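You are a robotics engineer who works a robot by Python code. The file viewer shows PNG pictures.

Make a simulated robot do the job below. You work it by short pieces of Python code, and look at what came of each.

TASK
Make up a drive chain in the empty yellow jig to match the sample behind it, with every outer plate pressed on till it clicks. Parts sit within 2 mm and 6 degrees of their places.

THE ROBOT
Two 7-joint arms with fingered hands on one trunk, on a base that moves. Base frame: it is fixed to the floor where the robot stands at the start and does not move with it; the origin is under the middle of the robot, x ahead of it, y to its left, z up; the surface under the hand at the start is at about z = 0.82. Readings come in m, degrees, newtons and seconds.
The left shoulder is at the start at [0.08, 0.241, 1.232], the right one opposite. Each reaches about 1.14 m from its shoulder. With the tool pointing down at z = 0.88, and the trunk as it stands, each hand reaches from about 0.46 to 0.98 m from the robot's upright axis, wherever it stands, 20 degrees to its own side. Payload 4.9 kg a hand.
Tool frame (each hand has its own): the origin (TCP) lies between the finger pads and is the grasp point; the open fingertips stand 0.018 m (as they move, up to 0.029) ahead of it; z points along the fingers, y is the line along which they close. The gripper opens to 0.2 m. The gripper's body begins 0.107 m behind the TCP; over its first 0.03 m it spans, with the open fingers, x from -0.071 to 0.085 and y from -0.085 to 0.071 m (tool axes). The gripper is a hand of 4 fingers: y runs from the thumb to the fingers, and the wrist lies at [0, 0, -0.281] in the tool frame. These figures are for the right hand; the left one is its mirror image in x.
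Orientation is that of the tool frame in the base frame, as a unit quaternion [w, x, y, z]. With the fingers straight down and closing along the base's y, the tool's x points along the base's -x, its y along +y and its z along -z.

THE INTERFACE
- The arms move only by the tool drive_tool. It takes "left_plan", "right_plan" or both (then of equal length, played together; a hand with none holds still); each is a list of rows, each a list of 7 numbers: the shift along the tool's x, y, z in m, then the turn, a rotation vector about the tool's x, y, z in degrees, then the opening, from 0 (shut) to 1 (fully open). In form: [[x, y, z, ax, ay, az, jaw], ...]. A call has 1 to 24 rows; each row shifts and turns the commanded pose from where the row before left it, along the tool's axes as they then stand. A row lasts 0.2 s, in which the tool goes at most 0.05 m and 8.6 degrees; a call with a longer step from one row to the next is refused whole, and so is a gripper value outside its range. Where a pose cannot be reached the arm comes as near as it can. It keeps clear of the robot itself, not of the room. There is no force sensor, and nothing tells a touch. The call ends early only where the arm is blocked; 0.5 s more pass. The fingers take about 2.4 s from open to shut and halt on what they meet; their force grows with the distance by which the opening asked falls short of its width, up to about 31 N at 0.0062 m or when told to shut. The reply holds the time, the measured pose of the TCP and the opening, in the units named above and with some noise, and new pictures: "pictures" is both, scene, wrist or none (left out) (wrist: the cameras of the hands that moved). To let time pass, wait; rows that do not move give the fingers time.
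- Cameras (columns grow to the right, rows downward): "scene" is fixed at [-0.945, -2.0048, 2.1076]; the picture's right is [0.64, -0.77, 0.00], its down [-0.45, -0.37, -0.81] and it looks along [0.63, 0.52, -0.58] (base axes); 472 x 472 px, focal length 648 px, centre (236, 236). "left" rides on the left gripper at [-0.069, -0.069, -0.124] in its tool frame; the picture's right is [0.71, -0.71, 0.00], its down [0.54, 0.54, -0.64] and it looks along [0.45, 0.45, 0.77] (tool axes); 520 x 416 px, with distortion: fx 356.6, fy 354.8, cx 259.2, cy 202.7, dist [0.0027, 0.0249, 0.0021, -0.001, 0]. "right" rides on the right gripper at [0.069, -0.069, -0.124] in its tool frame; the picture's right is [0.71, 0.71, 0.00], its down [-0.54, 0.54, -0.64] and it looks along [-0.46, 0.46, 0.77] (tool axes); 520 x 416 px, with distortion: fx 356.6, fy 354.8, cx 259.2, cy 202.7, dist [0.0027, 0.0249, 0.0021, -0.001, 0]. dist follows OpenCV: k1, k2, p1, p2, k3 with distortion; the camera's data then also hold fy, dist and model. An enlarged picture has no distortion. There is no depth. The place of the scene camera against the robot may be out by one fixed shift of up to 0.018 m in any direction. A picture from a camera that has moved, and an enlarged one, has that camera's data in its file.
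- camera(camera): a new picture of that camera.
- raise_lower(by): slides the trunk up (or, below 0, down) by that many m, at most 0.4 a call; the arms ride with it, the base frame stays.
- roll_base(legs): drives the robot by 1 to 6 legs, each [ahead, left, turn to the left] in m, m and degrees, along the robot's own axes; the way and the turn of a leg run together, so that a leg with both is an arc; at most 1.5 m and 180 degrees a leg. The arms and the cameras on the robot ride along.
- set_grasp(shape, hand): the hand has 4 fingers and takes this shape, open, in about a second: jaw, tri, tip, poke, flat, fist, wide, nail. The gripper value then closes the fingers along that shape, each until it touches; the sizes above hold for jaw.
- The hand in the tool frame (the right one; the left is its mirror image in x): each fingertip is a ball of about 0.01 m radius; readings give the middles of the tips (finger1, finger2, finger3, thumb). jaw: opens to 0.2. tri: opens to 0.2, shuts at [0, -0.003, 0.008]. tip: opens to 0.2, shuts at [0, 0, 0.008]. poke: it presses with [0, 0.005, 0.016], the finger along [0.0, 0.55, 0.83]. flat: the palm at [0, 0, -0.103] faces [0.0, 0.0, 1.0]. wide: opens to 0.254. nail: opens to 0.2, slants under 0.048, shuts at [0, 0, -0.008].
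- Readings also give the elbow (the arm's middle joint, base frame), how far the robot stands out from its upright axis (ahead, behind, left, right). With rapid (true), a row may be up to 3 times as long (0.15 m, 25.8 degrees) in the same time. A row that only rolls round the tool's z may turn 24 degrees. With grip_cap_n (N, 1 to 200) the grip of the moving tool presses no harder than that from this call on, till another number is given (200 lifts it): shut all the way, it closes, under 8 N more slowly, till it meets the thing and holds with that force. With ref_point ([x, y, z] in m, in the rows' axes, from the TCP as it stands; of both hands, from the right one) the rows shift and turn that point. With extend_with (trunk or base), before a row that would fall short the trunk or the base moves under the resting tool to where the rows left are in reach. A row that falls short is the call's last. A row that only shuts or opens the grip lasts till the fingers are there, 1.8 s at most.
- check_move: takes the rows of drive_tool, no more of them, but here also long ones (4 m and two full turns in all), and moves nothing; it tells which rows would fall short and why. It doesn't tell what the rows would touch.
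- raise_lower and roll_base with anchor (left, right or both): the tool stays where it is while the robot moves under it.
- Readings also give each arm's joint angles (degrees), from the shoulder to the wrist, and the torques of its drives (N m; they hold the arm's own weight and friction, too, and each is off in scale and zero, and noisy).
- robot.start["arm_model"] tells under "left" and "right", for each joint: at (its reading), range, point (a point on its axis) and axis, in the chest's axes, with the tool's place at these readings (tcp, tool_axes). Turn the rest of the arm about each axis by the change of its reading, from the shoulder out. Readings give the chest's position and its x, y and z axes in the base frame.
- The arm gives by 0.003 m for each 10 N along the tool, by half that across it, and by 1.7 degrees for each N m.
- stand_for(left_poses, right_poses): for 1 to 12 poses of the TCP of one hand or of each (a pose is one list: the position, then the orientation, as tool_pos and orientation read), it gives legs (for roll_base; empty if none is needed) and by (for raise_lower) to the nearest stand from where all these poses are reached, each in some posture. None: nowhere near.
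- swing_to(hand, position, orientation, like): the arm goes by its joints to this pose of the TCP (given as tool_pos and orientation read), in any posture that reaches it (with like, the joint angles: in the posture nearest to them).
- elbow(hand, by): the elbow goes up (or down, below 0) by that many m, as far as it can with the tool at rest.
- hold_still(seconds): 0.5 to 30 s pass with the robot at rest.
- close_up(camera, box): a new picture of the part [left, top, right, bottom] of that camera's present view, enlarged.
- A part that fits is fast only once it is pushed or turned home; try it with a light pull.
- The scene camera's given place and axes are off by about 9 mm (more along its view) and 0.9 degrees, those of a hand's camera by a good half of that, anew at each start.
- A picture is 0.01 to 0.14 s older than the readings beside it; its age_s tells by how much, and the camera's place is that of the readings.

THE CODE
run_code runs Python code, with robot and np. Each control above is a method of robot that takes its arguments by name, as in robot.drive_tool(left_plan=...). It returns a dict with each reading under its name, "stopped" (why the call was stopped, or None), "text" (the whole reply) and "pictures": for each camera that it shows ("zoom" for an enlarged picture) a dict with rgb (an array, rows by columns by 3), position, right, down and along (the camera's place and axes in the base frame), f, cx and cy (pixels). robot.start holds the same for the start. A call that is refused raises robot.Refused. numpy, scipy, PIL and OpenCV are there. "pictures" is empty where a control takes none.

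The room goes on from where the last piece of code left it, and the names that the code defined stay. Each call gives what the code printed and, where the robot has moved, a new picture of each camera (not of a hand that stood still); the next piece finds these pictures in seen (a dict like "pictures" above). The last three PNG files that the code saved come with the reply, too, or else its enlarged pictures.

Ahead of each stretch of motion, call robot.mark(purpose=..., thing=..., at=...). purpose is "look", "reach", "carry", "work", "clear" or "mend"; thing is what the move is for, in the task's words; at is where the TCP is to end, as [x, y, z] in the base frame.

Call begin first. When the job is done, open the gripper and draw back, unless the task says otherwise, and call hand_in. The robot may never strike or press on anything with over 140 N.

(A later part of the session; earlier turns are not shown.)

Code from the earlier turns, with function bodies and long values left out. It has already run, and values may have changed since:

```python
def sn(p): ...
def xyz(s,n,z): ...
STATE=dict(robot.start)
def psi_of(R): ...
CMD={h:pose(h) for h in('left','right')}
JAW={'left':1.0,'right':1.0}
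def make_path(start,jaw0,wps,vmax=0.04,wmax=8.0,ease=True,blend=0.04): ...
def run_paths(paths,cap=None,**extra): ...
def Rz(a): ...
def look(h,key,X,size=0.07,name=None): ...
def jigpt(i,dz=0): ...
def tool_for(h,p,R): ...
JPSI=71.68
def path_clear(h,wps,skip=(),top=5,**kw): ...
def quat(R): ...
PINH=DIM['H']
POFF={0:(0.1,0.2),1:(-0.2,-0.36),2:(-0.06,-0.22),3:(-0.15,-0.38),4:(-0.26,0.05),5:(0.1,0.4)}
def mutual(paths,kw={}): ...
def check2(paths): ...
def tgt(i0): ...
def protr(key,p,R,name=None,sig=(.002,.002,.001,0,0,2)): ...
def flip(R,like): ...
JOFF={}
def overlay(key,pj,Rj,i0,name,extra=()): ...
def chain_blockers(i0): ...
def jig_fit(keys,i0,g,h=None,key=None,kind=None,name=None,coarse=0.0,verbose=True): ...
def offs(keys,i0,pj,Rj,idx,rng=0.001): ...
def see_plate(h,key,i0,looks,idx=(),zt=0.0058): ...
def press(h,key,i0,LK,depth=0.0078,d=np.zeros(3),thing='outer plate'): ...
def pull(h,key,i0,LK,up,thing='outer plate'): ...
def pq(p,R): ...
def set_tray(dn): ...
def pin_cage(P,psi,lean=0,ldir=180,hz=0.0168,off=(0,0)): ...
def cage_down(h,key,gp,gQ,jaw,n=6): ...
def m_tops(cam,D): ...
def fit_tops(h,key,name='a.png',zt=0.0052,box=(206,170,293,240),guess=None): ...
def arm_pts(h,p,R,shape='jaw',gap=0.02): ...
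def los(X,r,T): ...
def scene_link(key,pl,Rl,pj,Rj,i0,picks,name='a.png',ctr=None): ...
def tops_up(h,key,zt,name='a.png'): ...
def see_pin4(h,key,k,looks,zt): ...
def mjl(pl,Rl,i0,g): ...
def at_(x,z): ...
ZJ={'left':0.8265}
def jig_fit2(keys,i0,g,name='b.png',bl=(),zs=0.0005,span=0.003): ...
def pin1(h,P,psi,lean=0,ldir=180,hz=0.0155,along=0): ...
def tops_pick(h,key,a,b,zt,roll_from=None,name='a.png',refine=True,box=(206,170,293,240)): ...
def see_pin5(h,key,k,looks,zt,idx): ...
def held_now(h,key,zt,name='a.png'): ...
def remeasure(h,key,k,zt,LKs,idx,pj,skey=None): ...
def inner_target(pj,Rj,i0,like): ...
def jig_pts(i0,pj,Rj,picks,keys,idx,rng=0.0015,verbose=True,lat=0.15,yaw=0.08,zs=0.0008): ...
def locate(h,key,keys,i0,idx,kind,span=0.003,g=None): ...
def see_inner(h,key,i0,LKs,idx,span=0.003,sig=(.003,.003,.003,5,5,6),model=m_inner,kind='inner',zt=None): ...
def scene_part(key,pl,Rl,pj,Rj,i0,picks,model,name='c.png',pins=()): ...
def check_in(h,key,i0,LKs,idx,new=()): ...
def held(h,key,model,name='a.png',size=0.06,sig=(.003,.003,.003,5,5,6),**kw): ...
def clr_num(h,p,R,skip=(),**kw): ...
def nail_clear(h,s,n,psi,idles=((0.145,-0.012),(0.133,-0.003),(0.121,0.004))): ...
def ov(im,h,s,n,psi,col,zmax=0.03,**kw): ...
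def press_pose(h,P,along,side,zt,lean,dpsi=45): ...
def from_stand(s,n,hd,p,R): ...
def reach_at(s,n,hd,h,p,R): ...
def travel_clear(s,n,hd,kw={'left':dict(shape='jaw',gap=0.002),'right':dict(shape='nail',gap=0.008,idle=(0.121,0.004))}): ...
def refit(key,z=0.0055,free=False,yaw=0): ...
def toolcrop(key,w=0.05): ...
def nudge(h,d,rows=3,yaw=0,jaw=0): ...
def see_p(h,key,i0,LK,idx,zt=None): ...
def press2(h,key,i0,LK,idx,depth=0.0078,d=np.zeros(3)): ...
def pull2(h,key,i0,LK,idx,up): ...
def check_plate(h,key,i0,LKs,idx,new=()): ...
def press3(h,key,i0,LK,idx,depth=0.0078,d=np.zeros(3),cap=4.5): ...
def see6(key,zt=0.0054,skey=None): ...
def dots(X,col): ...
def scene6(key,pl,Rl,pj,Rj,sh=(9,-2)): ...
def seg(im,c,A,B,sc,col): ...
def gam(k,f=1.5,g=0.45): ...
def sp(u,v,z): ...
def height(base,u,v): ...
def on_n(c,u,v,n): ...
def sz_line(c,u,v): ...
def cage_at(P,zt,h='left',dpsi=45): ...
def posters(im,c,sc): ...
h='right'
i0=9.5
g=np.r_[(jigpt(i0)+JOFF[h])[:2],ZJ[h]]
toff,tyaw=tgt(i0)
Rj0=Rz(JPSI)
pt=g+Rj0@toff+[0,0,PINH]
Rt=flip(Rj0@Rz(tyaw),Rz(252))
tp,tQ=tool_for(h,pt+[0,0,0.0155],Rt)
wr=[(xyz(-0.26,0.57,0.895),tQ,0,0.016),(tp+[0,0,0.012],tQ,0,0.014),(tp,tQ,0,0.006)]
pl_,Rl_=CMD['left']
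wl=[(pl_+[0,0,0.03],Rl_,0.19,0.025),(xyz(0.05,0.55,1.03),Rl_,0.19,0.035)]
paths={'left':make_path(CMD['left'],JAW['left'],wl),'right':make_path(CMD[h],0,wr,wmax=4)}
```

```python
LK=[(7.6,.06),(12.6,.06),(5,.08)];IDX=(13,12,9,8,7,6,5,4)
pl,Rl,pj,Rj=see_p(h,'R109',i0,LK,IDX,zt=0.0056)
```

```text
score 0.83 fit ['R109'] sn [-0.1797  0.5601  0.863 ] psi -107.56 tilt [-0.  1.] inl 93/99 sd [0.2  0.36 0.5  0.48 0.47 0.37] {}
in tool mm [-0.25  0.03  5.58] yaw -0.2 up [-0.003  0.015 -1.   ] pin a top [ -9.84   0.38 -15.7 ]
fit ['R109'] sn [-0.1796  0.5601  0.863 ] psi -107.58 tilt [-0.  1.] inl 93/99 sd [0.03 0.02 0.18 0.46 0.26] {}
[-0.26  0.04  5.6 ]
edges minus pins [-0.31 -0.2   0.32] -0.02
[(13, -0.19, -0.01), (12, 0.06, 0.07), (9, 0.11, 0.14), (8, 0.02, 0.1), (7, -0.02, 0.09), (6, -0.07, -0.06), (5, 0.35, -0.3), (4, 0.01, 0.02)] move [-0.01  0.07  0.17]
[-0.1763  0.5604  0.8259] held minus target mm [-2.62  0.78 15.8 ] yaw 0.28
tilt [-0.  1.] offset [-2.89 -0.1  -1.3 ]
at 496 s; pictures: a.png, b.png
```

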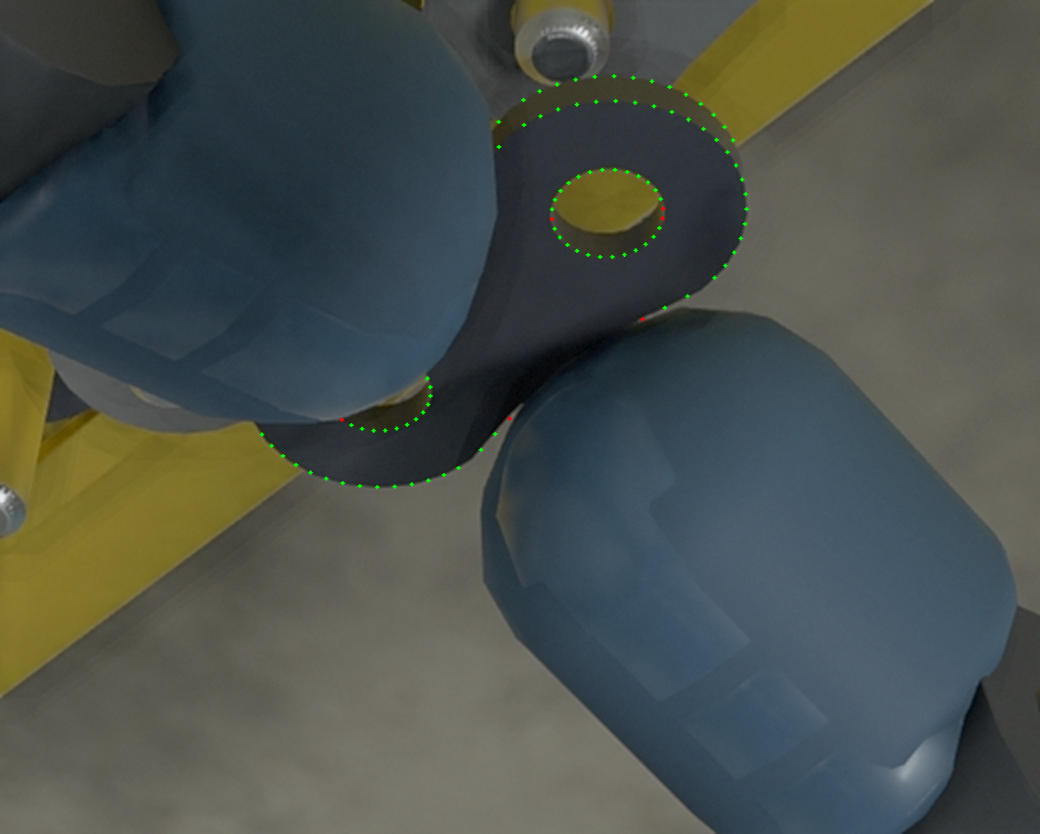

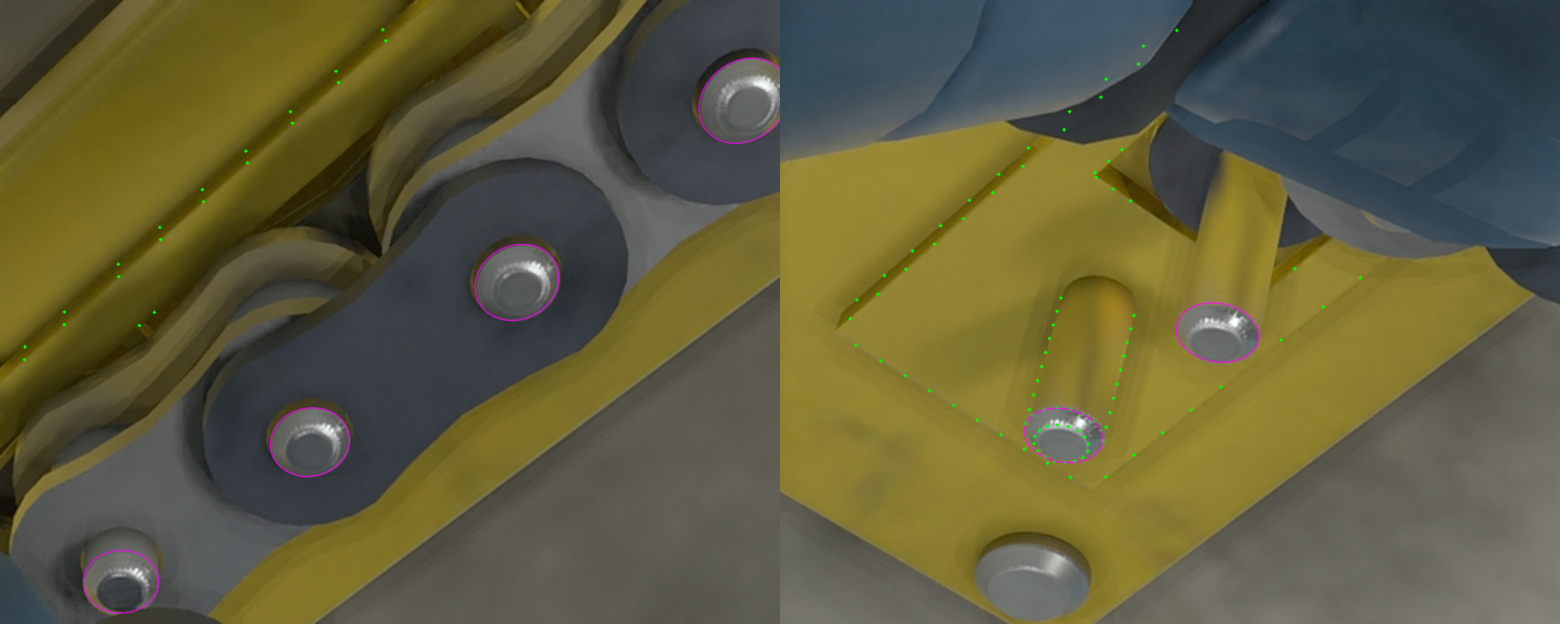

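```python
p,R=CMD[h]
d=Rj@np.array([0.0018,-0.0006,0])
r=run_paths({h:[(p+d*k+[0,0,-0.002*k],Rz(-0.25*k)@R,0) for k in (0.4,0.8,1,1)]},cap=2)
print(r['right_fingertips'])
pl,Rl,pj,Rj=see_p(h,'R110',i0,LK,IDX,zt=0.0056)
```

```text
right t 497.5 sn [-0.177   0.5582  0.8658] err mm [-1.7  0.3 -0.9] deg [ 0.13 -0.19 -0.17] gap 0.0095 j [-2.8, 84.7, -94.6, 88.3, 84.5, -84.9, -88.5]
[[0.1342, 0.0003, -0.0035], [0.0003, 0.0155, -0.0081], [-0.1358, -0.0002, -0.0038], [0.0001, -0.0141, -0.0081]]
score 0.82 fit ['R110'] sn [-0.1788  0.5599  0.8621] psi -108.03 tilt [ 0.1 -2.1] inl 101/105 sd [0.21 0.38 0.52 0.53 0.53 0.4 ] {}
in tool mm [-0.16 -0.11  5.33] yaw -0.2 up [-0.005 -0.039 -0.999] pin a top [ -9.79  -0.91 -15.92]
fit ['R110'] sn [-0.1786  0.5597  0.8618] psi -108.19 tilt [-0.1 -2.3] inl 100/105 sd [0.03 0.02 0.19 0.48 0.28] {}
[-0.31  0.05  5.6 ]
edges minus pins [-0.43 -0.27  0.5 ] -0.01
[(13, -0.32, -0.01), (12, 0.06, 0.1), (9, 0.07, 0.06), (8, -0.02, 0.07), (7, -0.06, 0.11), (6, -0.04, -0.03), (5, 0.33, -0.42), (4, 0.03, 0.03)] move [-0.03  0.08  0.31]
[-0.1773  0.5598  0.8266] held minus target mm [-0.62  0.59 13.94] yaw -0.32
tilt [-0.1 -2.3] offset [-2.74 -0.52 -1.16]
at 497 s; pictures: scene, a.png, b.png
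```

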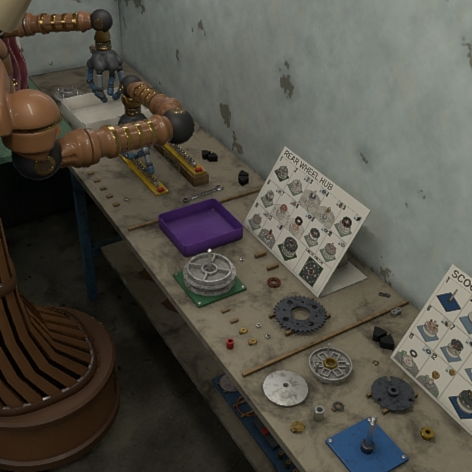

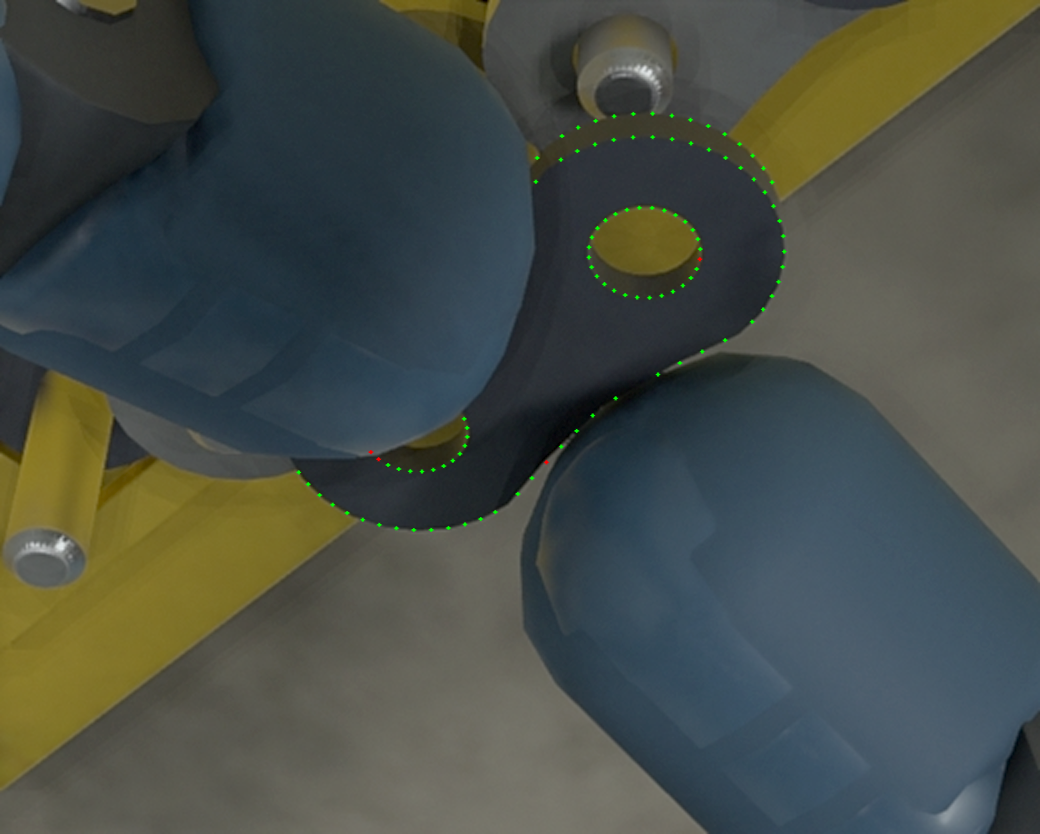

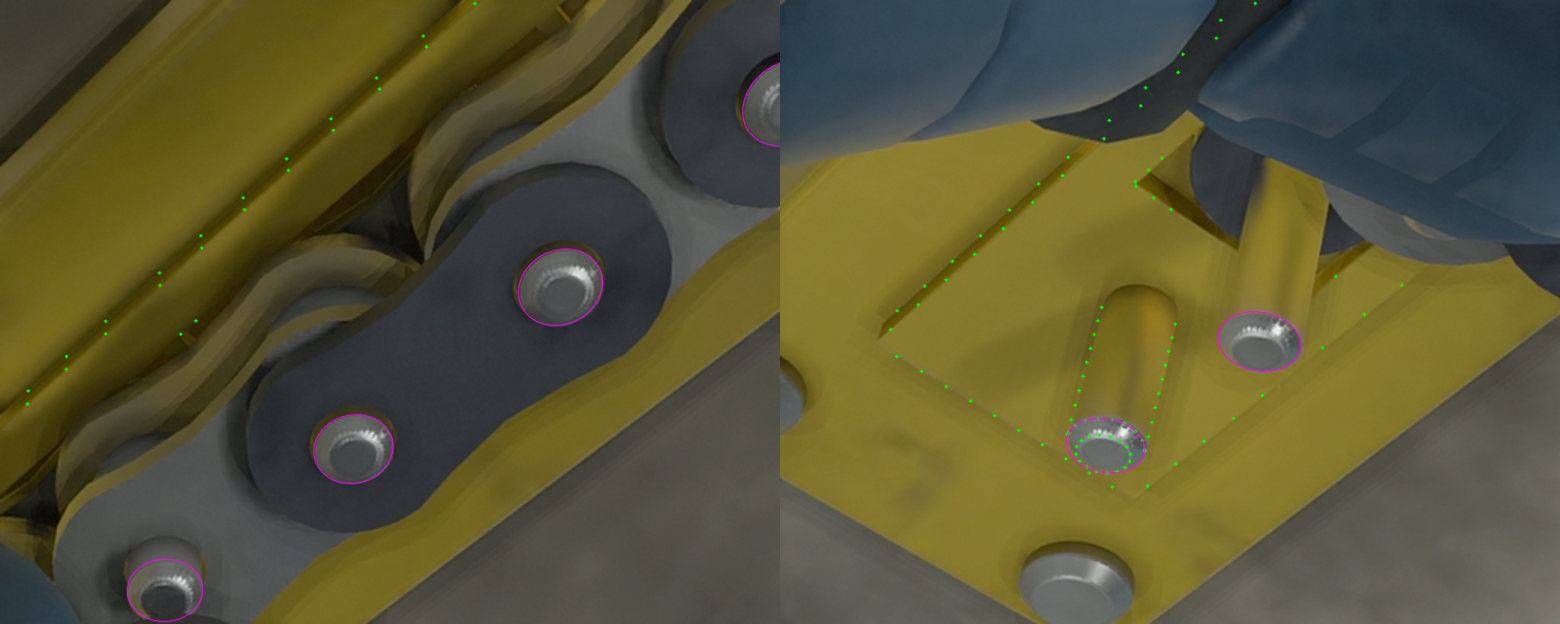

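```python
p,R=CMD[h]
d=Rj@np.array([0.0000,-0.0004,0])
r=run_paths({h:[(p+d*min(1,2*k)+[0,0,-0.0112*k],Rz(0.2*min(1,2*k))@R,0) for k in (0.25,0.55,0.8,0.95,1)]})
print(r['right_fingertips'])
pl,Rl,pj,Rj=see_p(h,'R111',i0,LK,(13,12,8,7,6,5,4),zt=0.0056)
```

```text
right t 498.7 sn [-0.177   0.5587  0.8549] err mm [-1.6  0.4 -0.6] deg [ 0.13 -0.19 -0.37] gap 0.0085 j [-2.9, 83.8, -95.1, 87.9, 83.8, -84.4, -88.8]
[[0.1355, -0.0006, -0.0049], [0.0003, 0.0155, -0.0081], [-0.1363, 0.0002, -0.0047], [0.0001, -0.0141, -0.0081]]
score 0.80 fit ['R111'] sn [-0.1795  0.5595  0.8499] psi -108.15 tilt [-0.1 -0.6] inl 98/105 sd [0.19 0.36 0.49 0.49 0.5  0.36] {}
in tool mm [-0.27  0.23  5.81] yaw -0.0 up [-0.    -0.011 -1.   ] pin a top [ -9.8   -0.   -15.49]
fit ['R111'] sn [-0.1796  0.5596  0.8501] psi -108.03 tilt [ 0.1 -0.5] inl 99/106 sd [0.03 0.03 0.2  0.48 0.26] {}
[-0.15  0.1   5.6 ]
edges minus pins [-0.49 -0.26  0.55] -0.02
[(13, -0.27, -0.01), (12, 0.03, 0.14), (8, 0.02, 0.09), (7, 0.04, 0.15), (6, -0.01, 0.06), (5, 0.44, -0.24), (4, -0.03, -0.03)] move [-0.02  0.08  0.28]
[-0.1779  0.5589  0.8261] held minus target mm [-1.01 -0.22  2.7 ] yaw -0.17
tilt [ 0.1 -0.5] offset [-2.96 -0.04 -1.2 ]
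at 499 s; pictures: scene, right, a.png, b.png
```

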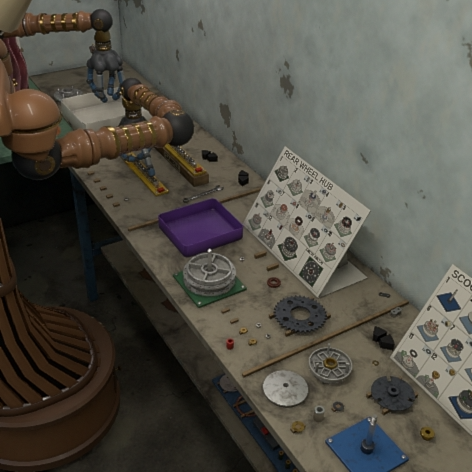

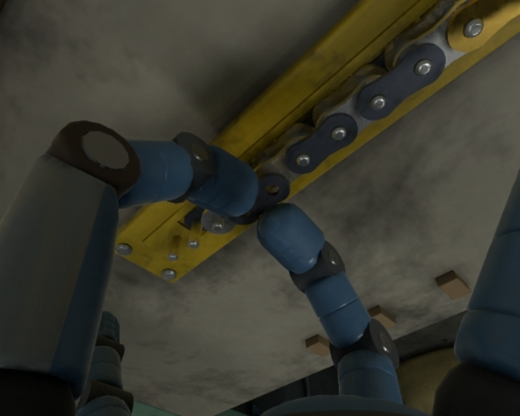

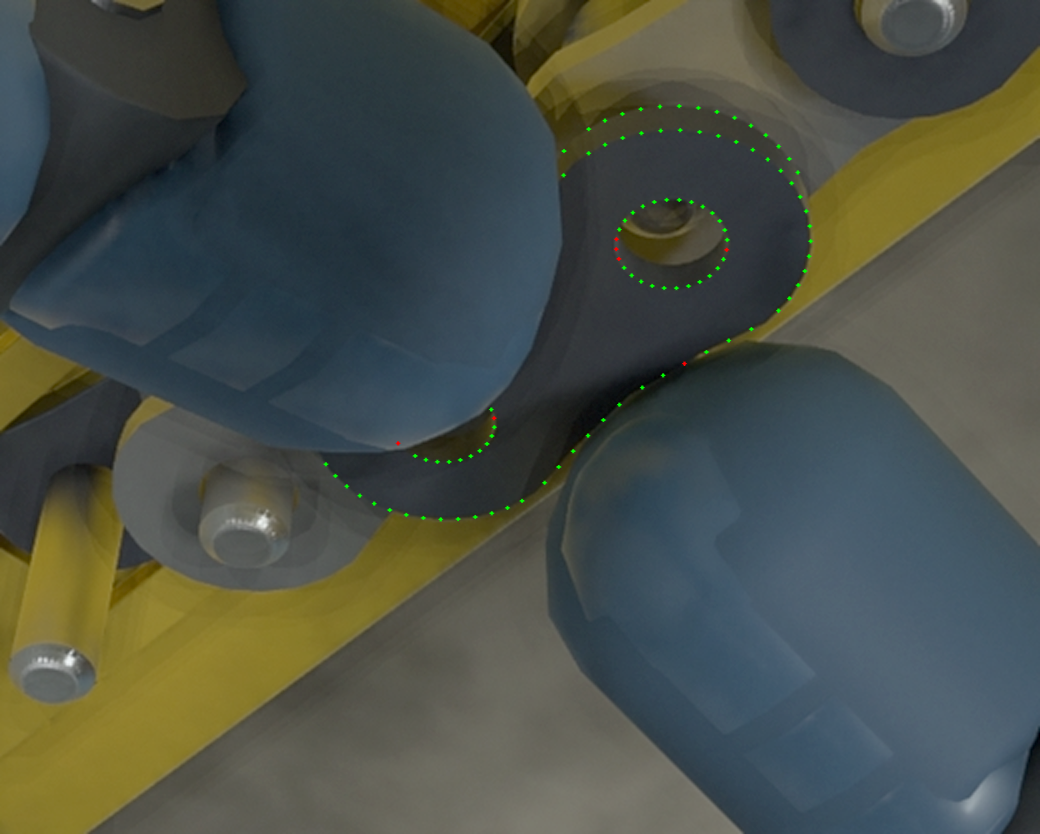

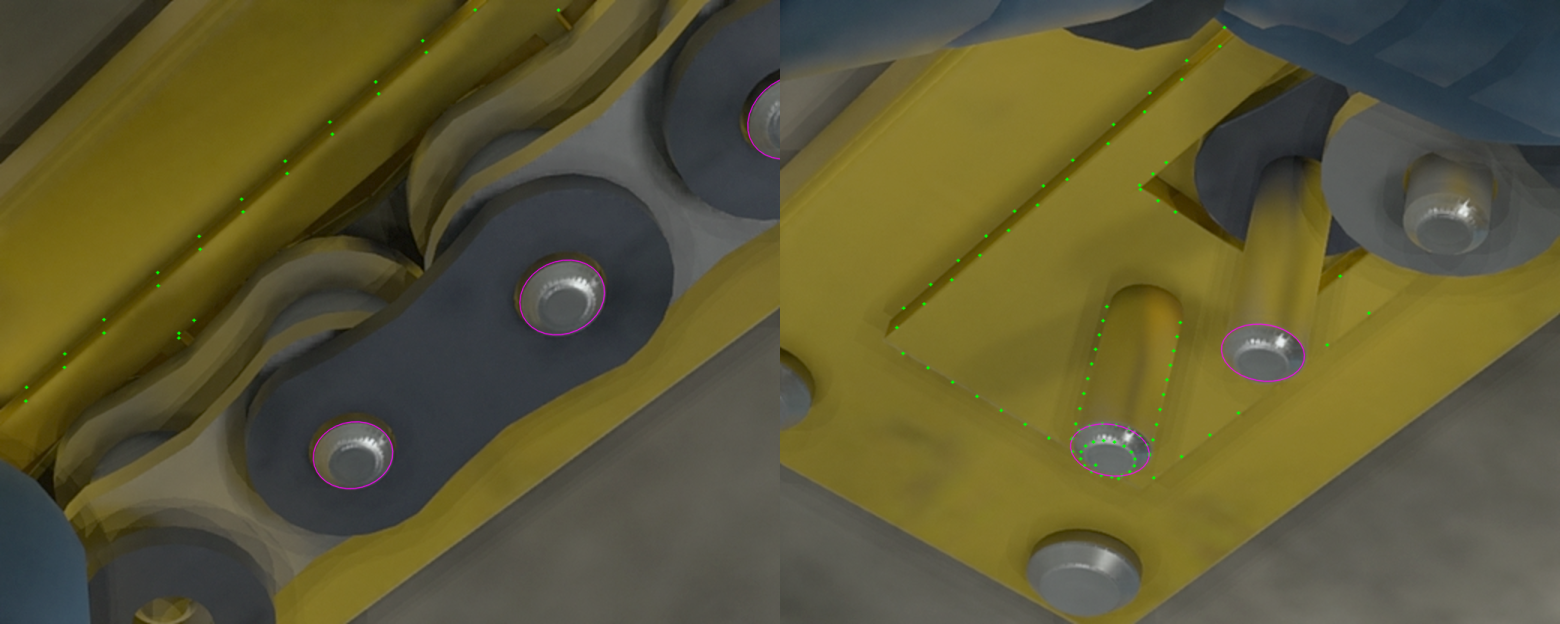

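```python
r=nudge(h,Rj@np.array([0.00105,0.0002,-0.0013]),yaw=0.1)
print(r['right_fingertips'])
IDX=(13,12,11,8,7,6,5,4)
pl,Rl,pj,Rj=see_p(h,'R112',i0,LK,IDX,zt=0.0056)
```

```text
right t 499.7 sn [-0.1761  0.5589  0.8548] err mm [-1.4  0.1  0.6] deg [0.03 0.16 0.1 ] gap 0.0085 j [-3.1, 83.8, -95.1, 87.6, 83.8, -84.5, -89.3]
[[0.1361, 0.0007, -0.0059], [0.0003, 0.0155, -0.0081], [-0.1363, 0.0002, -0.0047], [0.0001, -0.0141, -0.0081]]
score 0.82 fit ['R112'] sn [-0.1779  0.5606  0.8481] psi -107.59 tilt [ 0.  -0.5] inl 102/105 sd [0.19 0.34 0.47 0.47 0.5  0.33] {}
in tool mm [-0.25  0.2   5.78] yaw -0.1 up [-0.001 -0.008 -1.   ] pin a top [ -9.81   0.03 -15.52]
fit ['R112'] sn [-0.178   0.5607  0.8483] psi -107.52 tilt [ 0.1 -0.4] inl 101/104 sd [0.03 0.02 0.19 0.46 0.24] {}
[-0.15  0.09  5.6 ]
edges minus pins [-0.04 -0.02 -0.02] -0.04
[(13, -0.07, -0.02), (12, 0.3, 0.18), (11, 0.1, -0.01), (8, 0.02, 0.11), (7, -0.04, 0.1), (6, -0.08, -0.03), (5, 0.33, -0.33), (4, 0.02, 0.01)] move [-0.01  0.04 -0.08]
[-0.1771  0.56    0.8254] held minus target mm [-0.19 -0.15  1.57] yaw 0.27
tilt [ 0.1 -0.4] offset [-3.19  0.07 -1.03]
at 500 s; pictures: scene, a.png, b.png
```

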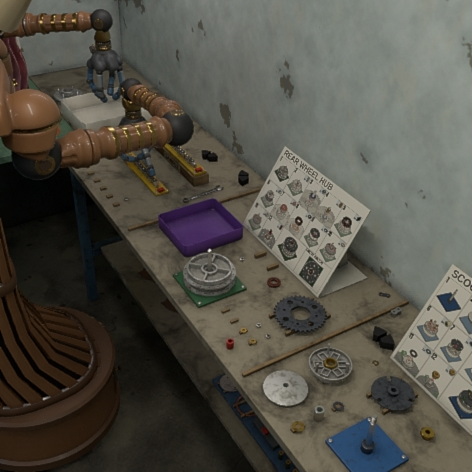

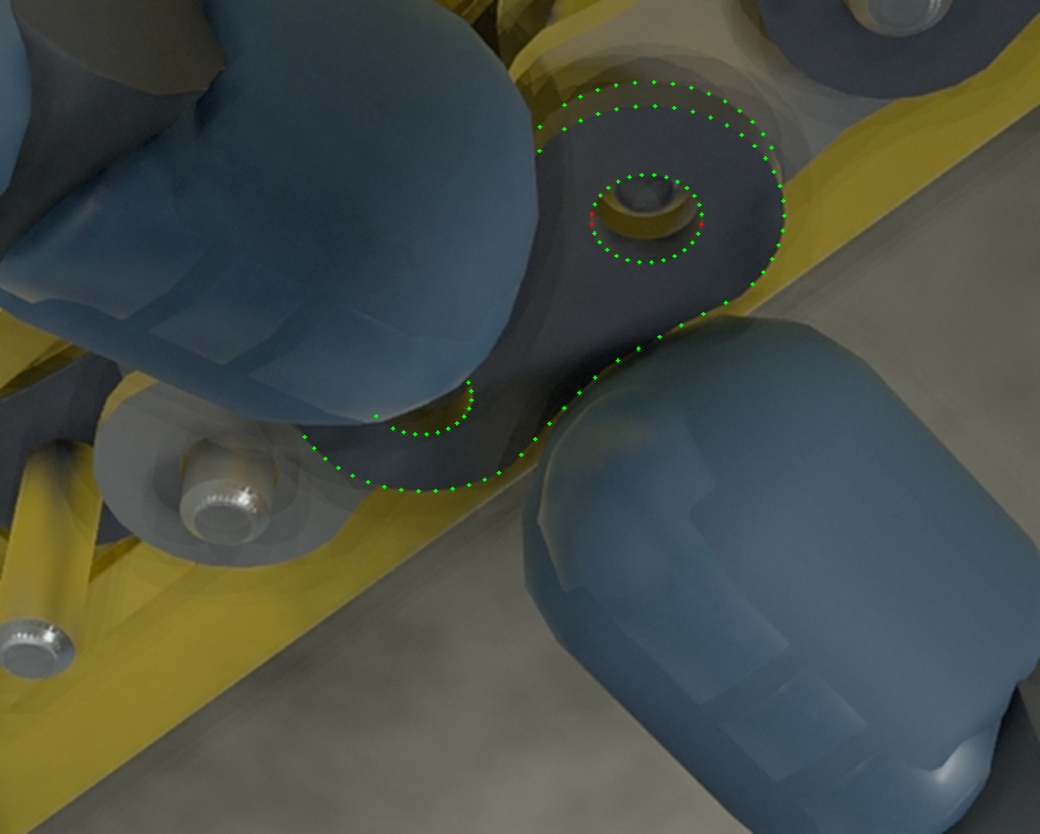

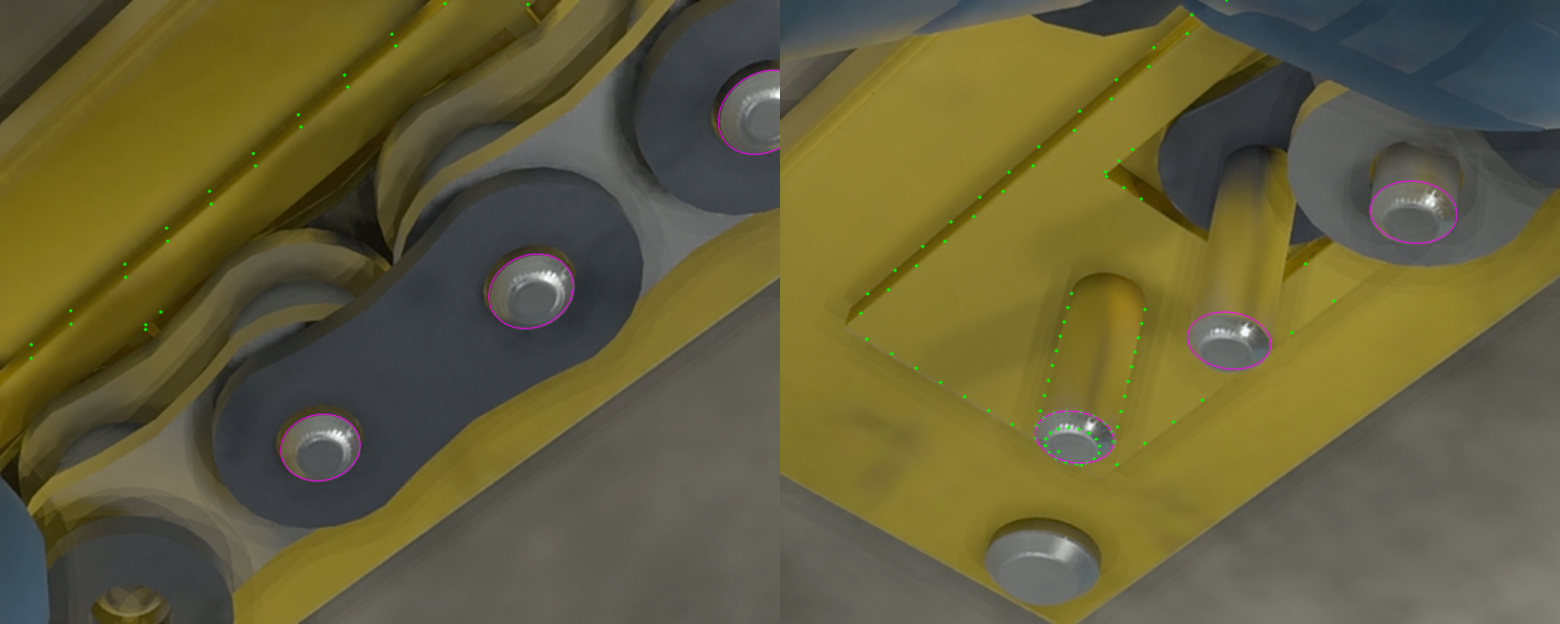

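```python
p,R=CMD[h]
d=Rj@np.array([0.0001,0.0001,0])
r=run_paths({h:[(p+d+[0,0,-z],R,0) for z in (0.0012,0.0025,0.0037,0.0037)]})
print(r['right_fingertips'])
pl,Rl,pj,Rj=see_p(h,'R113',i0,LK,IDX)
protr('R113',pl,Rl,'c.png')
```

```text
right t 500.5 sn [-0.1764  0.5589  0.8521] err mm [-1.4 -0.3  1.6] deg [-0.39  0.14  0.1 ] gap 0.0085 j [-3.4, 83.6, -95.3, 87.3, 83.7, -84.6, -89.4]
[[0.1366, -0.0001, -0.0063], [0.0003, 0.0155, -0.0081], [-0.1363, 0.0002, -0.0047], [0.0001, -0.0141, -0.0081]]
score 0.83 fit ['R113'] sn [-0.1783  0.5594  0.8446] psi -107.81 tilt [ 0.2 -0.9] inl 98/104 sd [0.19 0.34 0.47 0.47 0.47 0.33] {}
in tool mm [-0.33  0.28  5.92] yaw 0.1 up [ 0.001 -0.014 -1.   ] pin a top [ -9.83  -0.04 -15.4 ]
edges minus pins [ 0.02  0.02 -0.11] -0.03
[(13, -0.04, -0.03), (12, 0.17, 0.11), (11, 0.08, 0.02), (8, -0.0, 0.07), (7, -0.06, 0.05), (6, -0.02, -0.06), (5, 0.39, -0.36), (4, -0.04, 0.01)] move [ 0.01 -0.01 -0.01]
[-0.1776  0.5592  0.8248] held minus target mm [ 0.08  0.33 -1.56] yaw 0.04
tilt [ 0.2 -0.9] offset [-3.16 -0.1  -0.14]
[(0.68, np.float64(1.48)), (0.69, np.float64(1.58)), (0.69, np.float64(1.64)), (0.63, np.float64(2.28))]
fit ['R113'] sn [-0.1783  0.5594  0.8446] psi -107.84 tilt [ 0.2 -0.9] inl 93/105 sd [0.09 0.13 0.19 0.18] {'pr': np.float64(1.58)}
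at 501 s; pictures: scene, a.png, b.png, c.png
```

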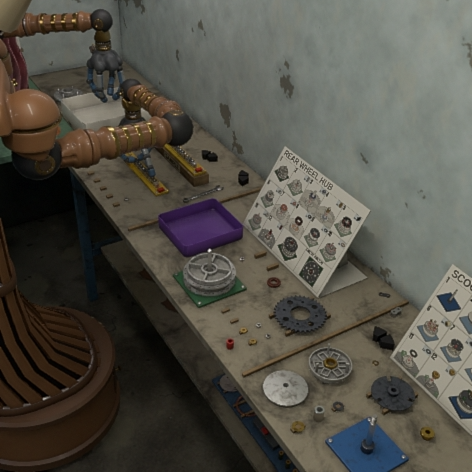

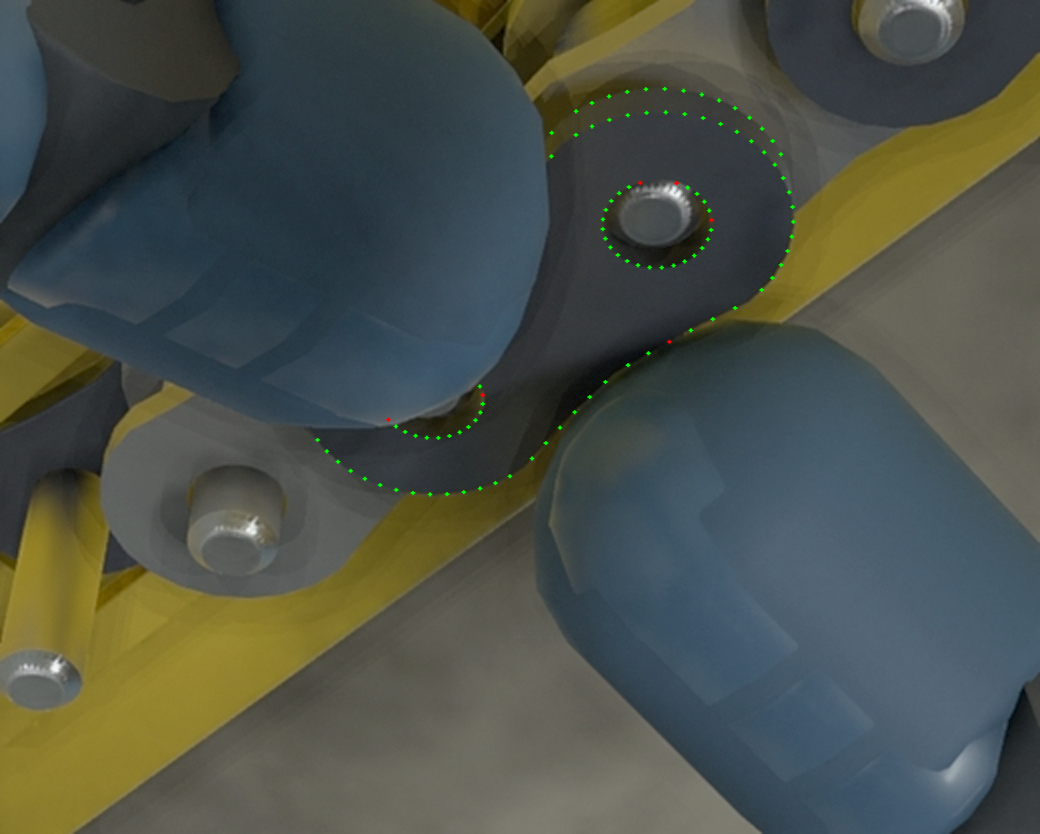

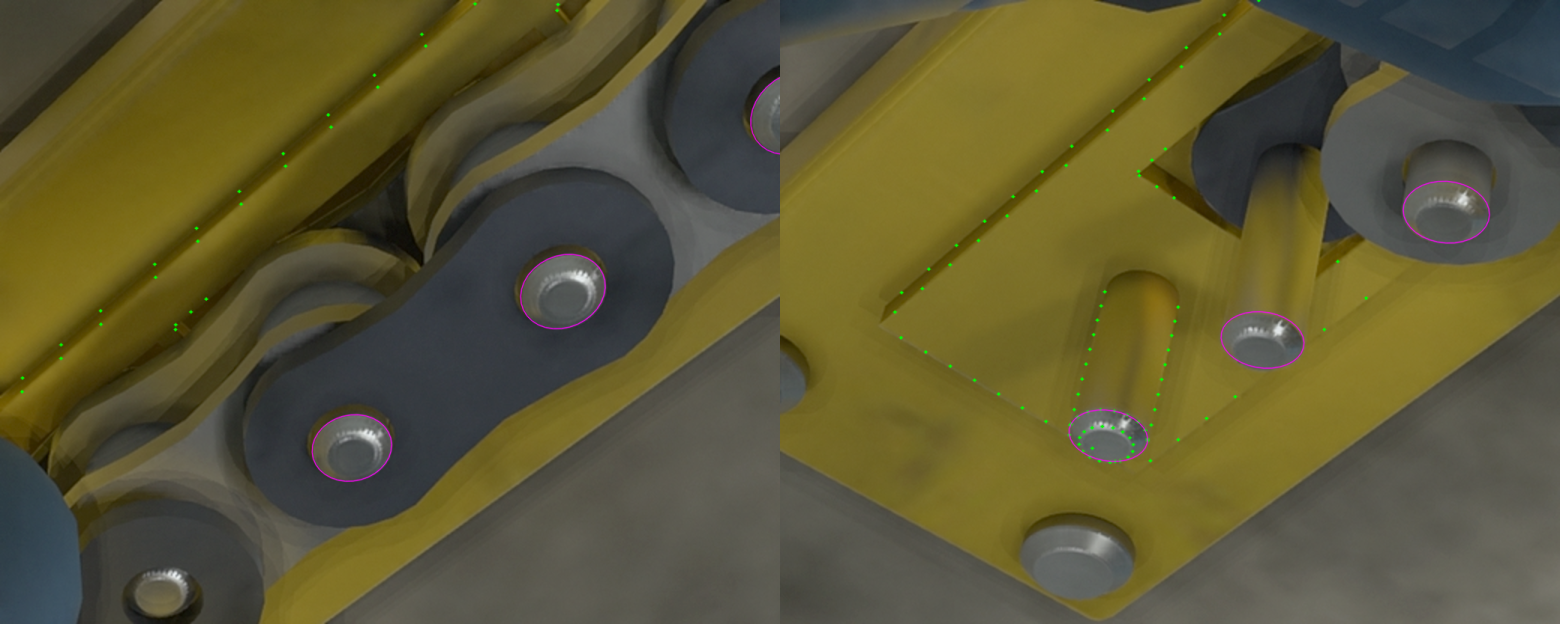

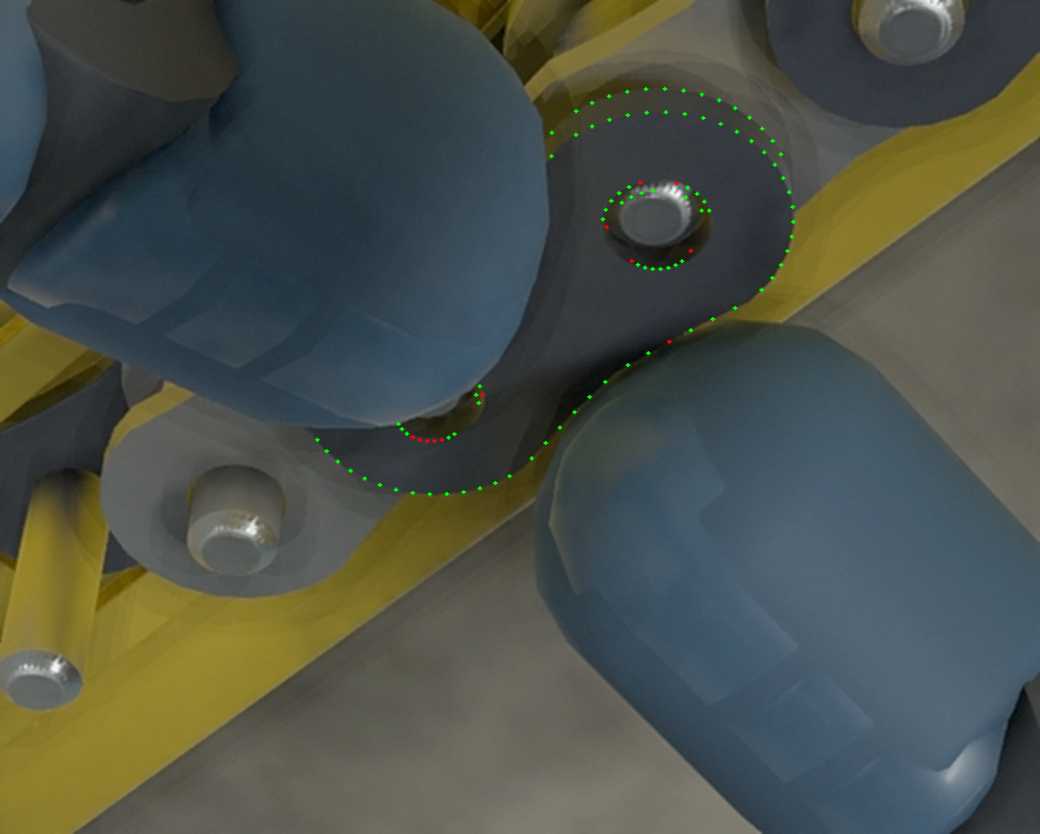

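```python
print(STATE['right_joint torques'])
pl,Rl,pj,Rj=press3(h,'R114',i0,LK,IDX)
```

```text
[0.23, 38.81, 13.75, 4.73, 0.39, -0.03, -0.23]
right t 502.1 sn [-0.1754  0.5583  0.8482] err mm [-1.6  0.8  5.5] deg [-1.26  0.36  0.19] gap 0.01 j [-4.2, 83.5, -95.5, 86.2, 83.6, -85.3, -89.6]
[[0.1353, -0.0006, -0.0052], [0.0003, 0.0155, -0.0081], [-0.1247, -0.0001, 0.0019], [0.0001, -0.0141, -0.0081]] [-1.83, 32.75, 10.03, 3.56, 0.44, 1.02, -0.01]
score 0.71 fit ['R114'] sn [-0.1773  0.5595  0.8423] psi -107.70 tilt [0.1 0.4] inl 89/98 sd [0.18 0.32 0.46 0.47 0.57 0.35] {}
in tool mm [-0.27  0.04  4.99] yaw 0.1 up [ 0.022  0.006 -1.   ] pin a top [ -9.33   0.15 -16.52]
edges minus pins [-0.04 -0.06  0.02] 0.04
[(13, -0.22, -0.03), (12, 0.23, 0.17), (11, 0.06, -0.03), (8, 0.01, 0.03), (7, 0.01, 0.08), (6, -0.04, -0.14), (5, -0.06, -0.04), (4, 0.09, 0.12)] move [0.   0.01 0.1 ]
[-0.1771  0.5591  0.825 ] held minus target mm [ 0.56  0.03 -3.97] yaw 0.21
tilt [0.1 0.4] offset [-2.53 -0.06  4.32]
[(0.67, np.float64(1.37)), (0.83, np.float64(1.93)), (0.83, np.float64(1.93)), (0.83, np.float64(1.93))]
fit ['R114'] sn [-0.1773  0.5595  0.8423] psi -107.61 tilt [0.1 0.4] inl 109/113 sd [0.08 0.12 0.18 0.18] {'pr': np.float64(1.93)}
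at 502 s; pictures: scene, right, b.png, a.png
```

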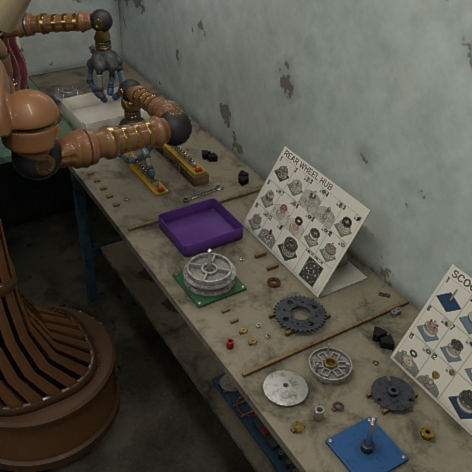

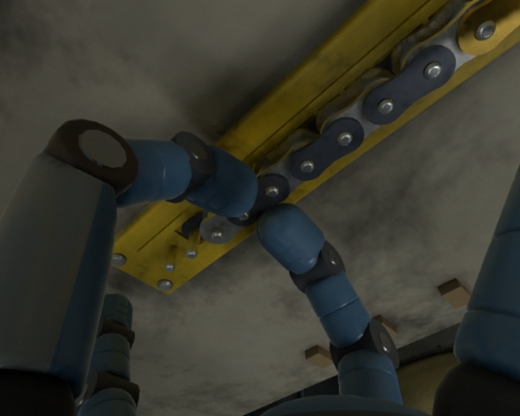

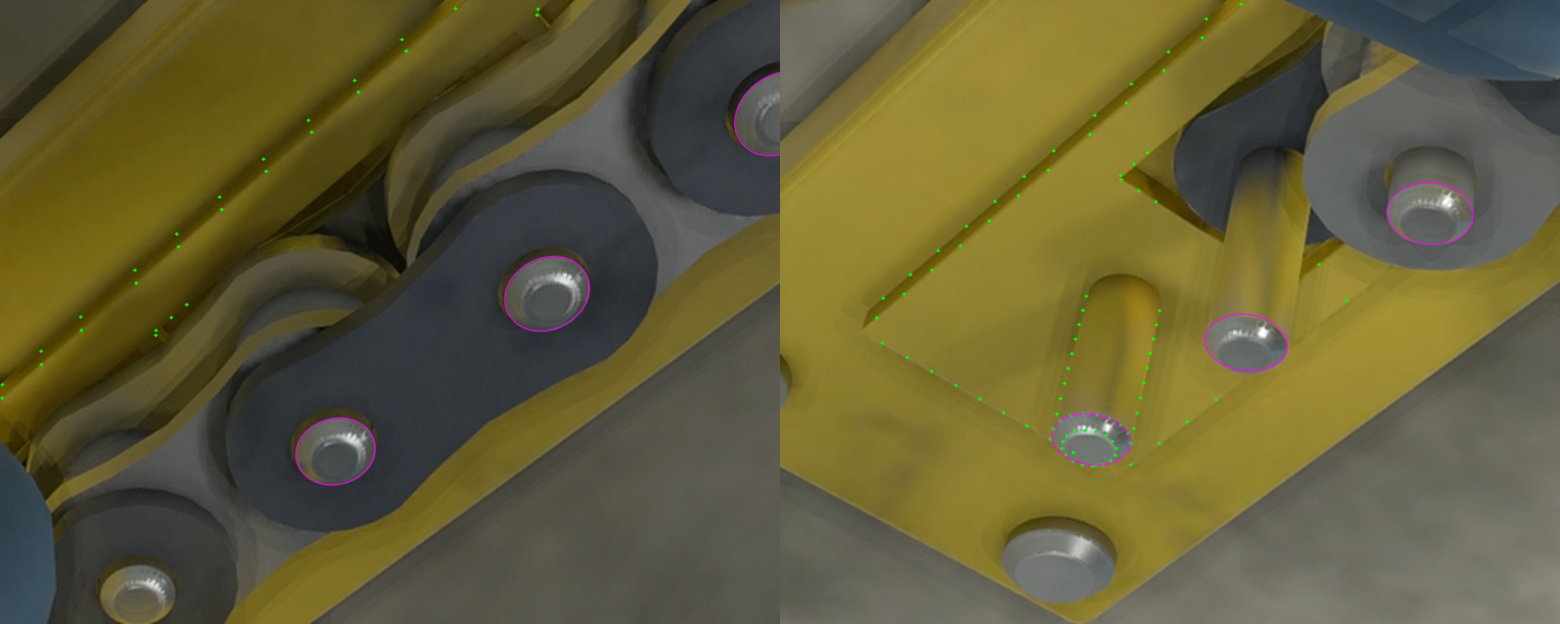

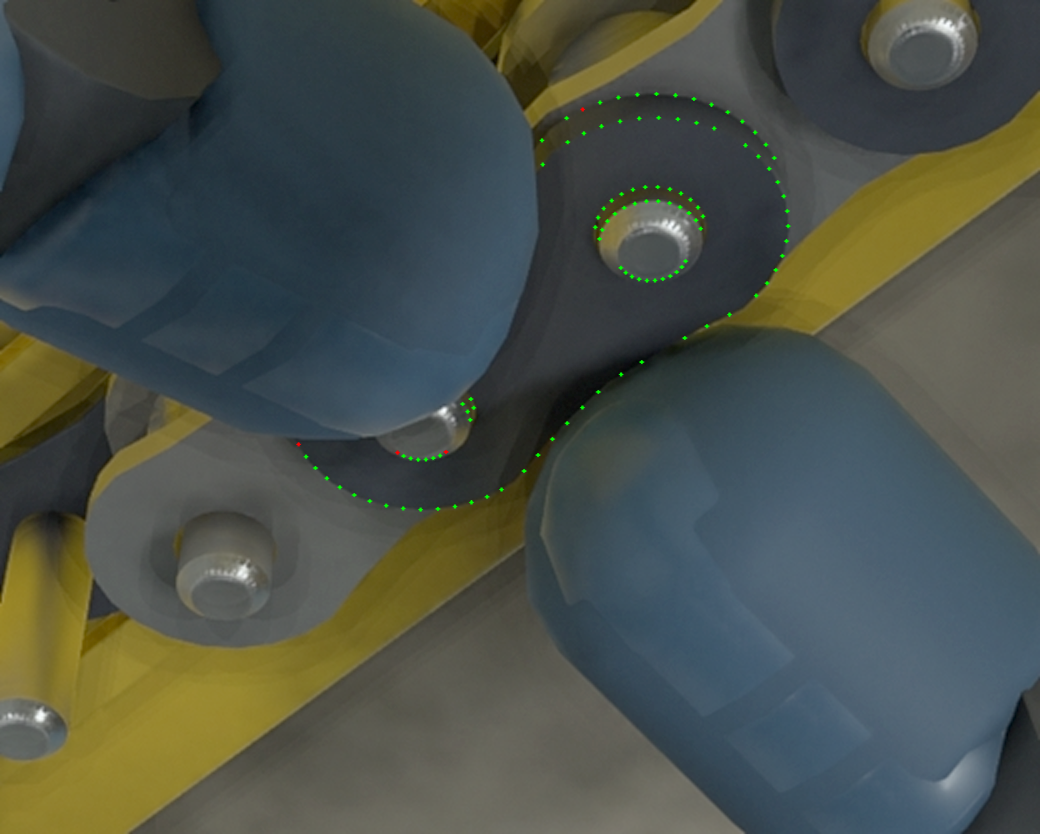

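```python
pl,Rl,pj,Rj=pull2(h,'R115',i0,LK,(13,12,6,5,4),0.0085)
```

```text
right t 503.2 sn [-0.1758  0.5578  0.8509] err mm [-2.2  0.6 -0.3] deg [-0.64  0.1   0.19] gap 0.0095 j [-3.6, 83.5, -95.1, 87.1, 83.5, -85.1, -89.3]
[[0.1324, -0.0007, -0.0029], [-0.0006, 0.0148, -0.0069], [-0.1238, 0.0004, 0.0031], [0.0001, -0.0141, -0.0081]] [-0.99, 37.65, 15.43, 4.42, 0.31, 0.81, 0.04]
score 0.73 fit ['R115'] sn [-0.1771  0.5582  0.8466] psi -107.63 tilt [-2.1  2.5] inl 87/97 sd [0.18 0.32 0.44 0.47 0.47 0.31] {}
in tool mm [-0.29  0.17  5.57] yaw -0.0 up [ 0.047  0.046 -0.998] pin a top [ -8.8    1.15 -16.15]
edges minus pins [-0.25 -0.2   0.21] 0.03
[(13, -0.04, 0.02), (12, 0.73, 0.77), (6, -0.04, 0.07), (5, 0.28, -0.27), (4, 0.02, 0.34)] move [-0.07  0.09  0.07]
[-0.176   0.5589  0.8256] held minus target mm [-0.32  1.15 -0.3 ] yaw 0.25
tilt [-2.1  2.5] offset [-3.5  -1.03  0.07]
[(0.68, np.float64(1.39)), (0.83, np.float64(1.93)), (0.83, np.float64(1.93)), (0.83, np.float64(1.93))]
fit ['R115'] sn [-0.1771  0.5582  0.8466] psi -107.65 tilt [-2.1  2.5] inl 108/114 sd [0.08 0.12 0.18 0.16] {'pr': np.float64(1.93)}
at 503 s; pictures: scene, right, a.png, b.png, c.png
```

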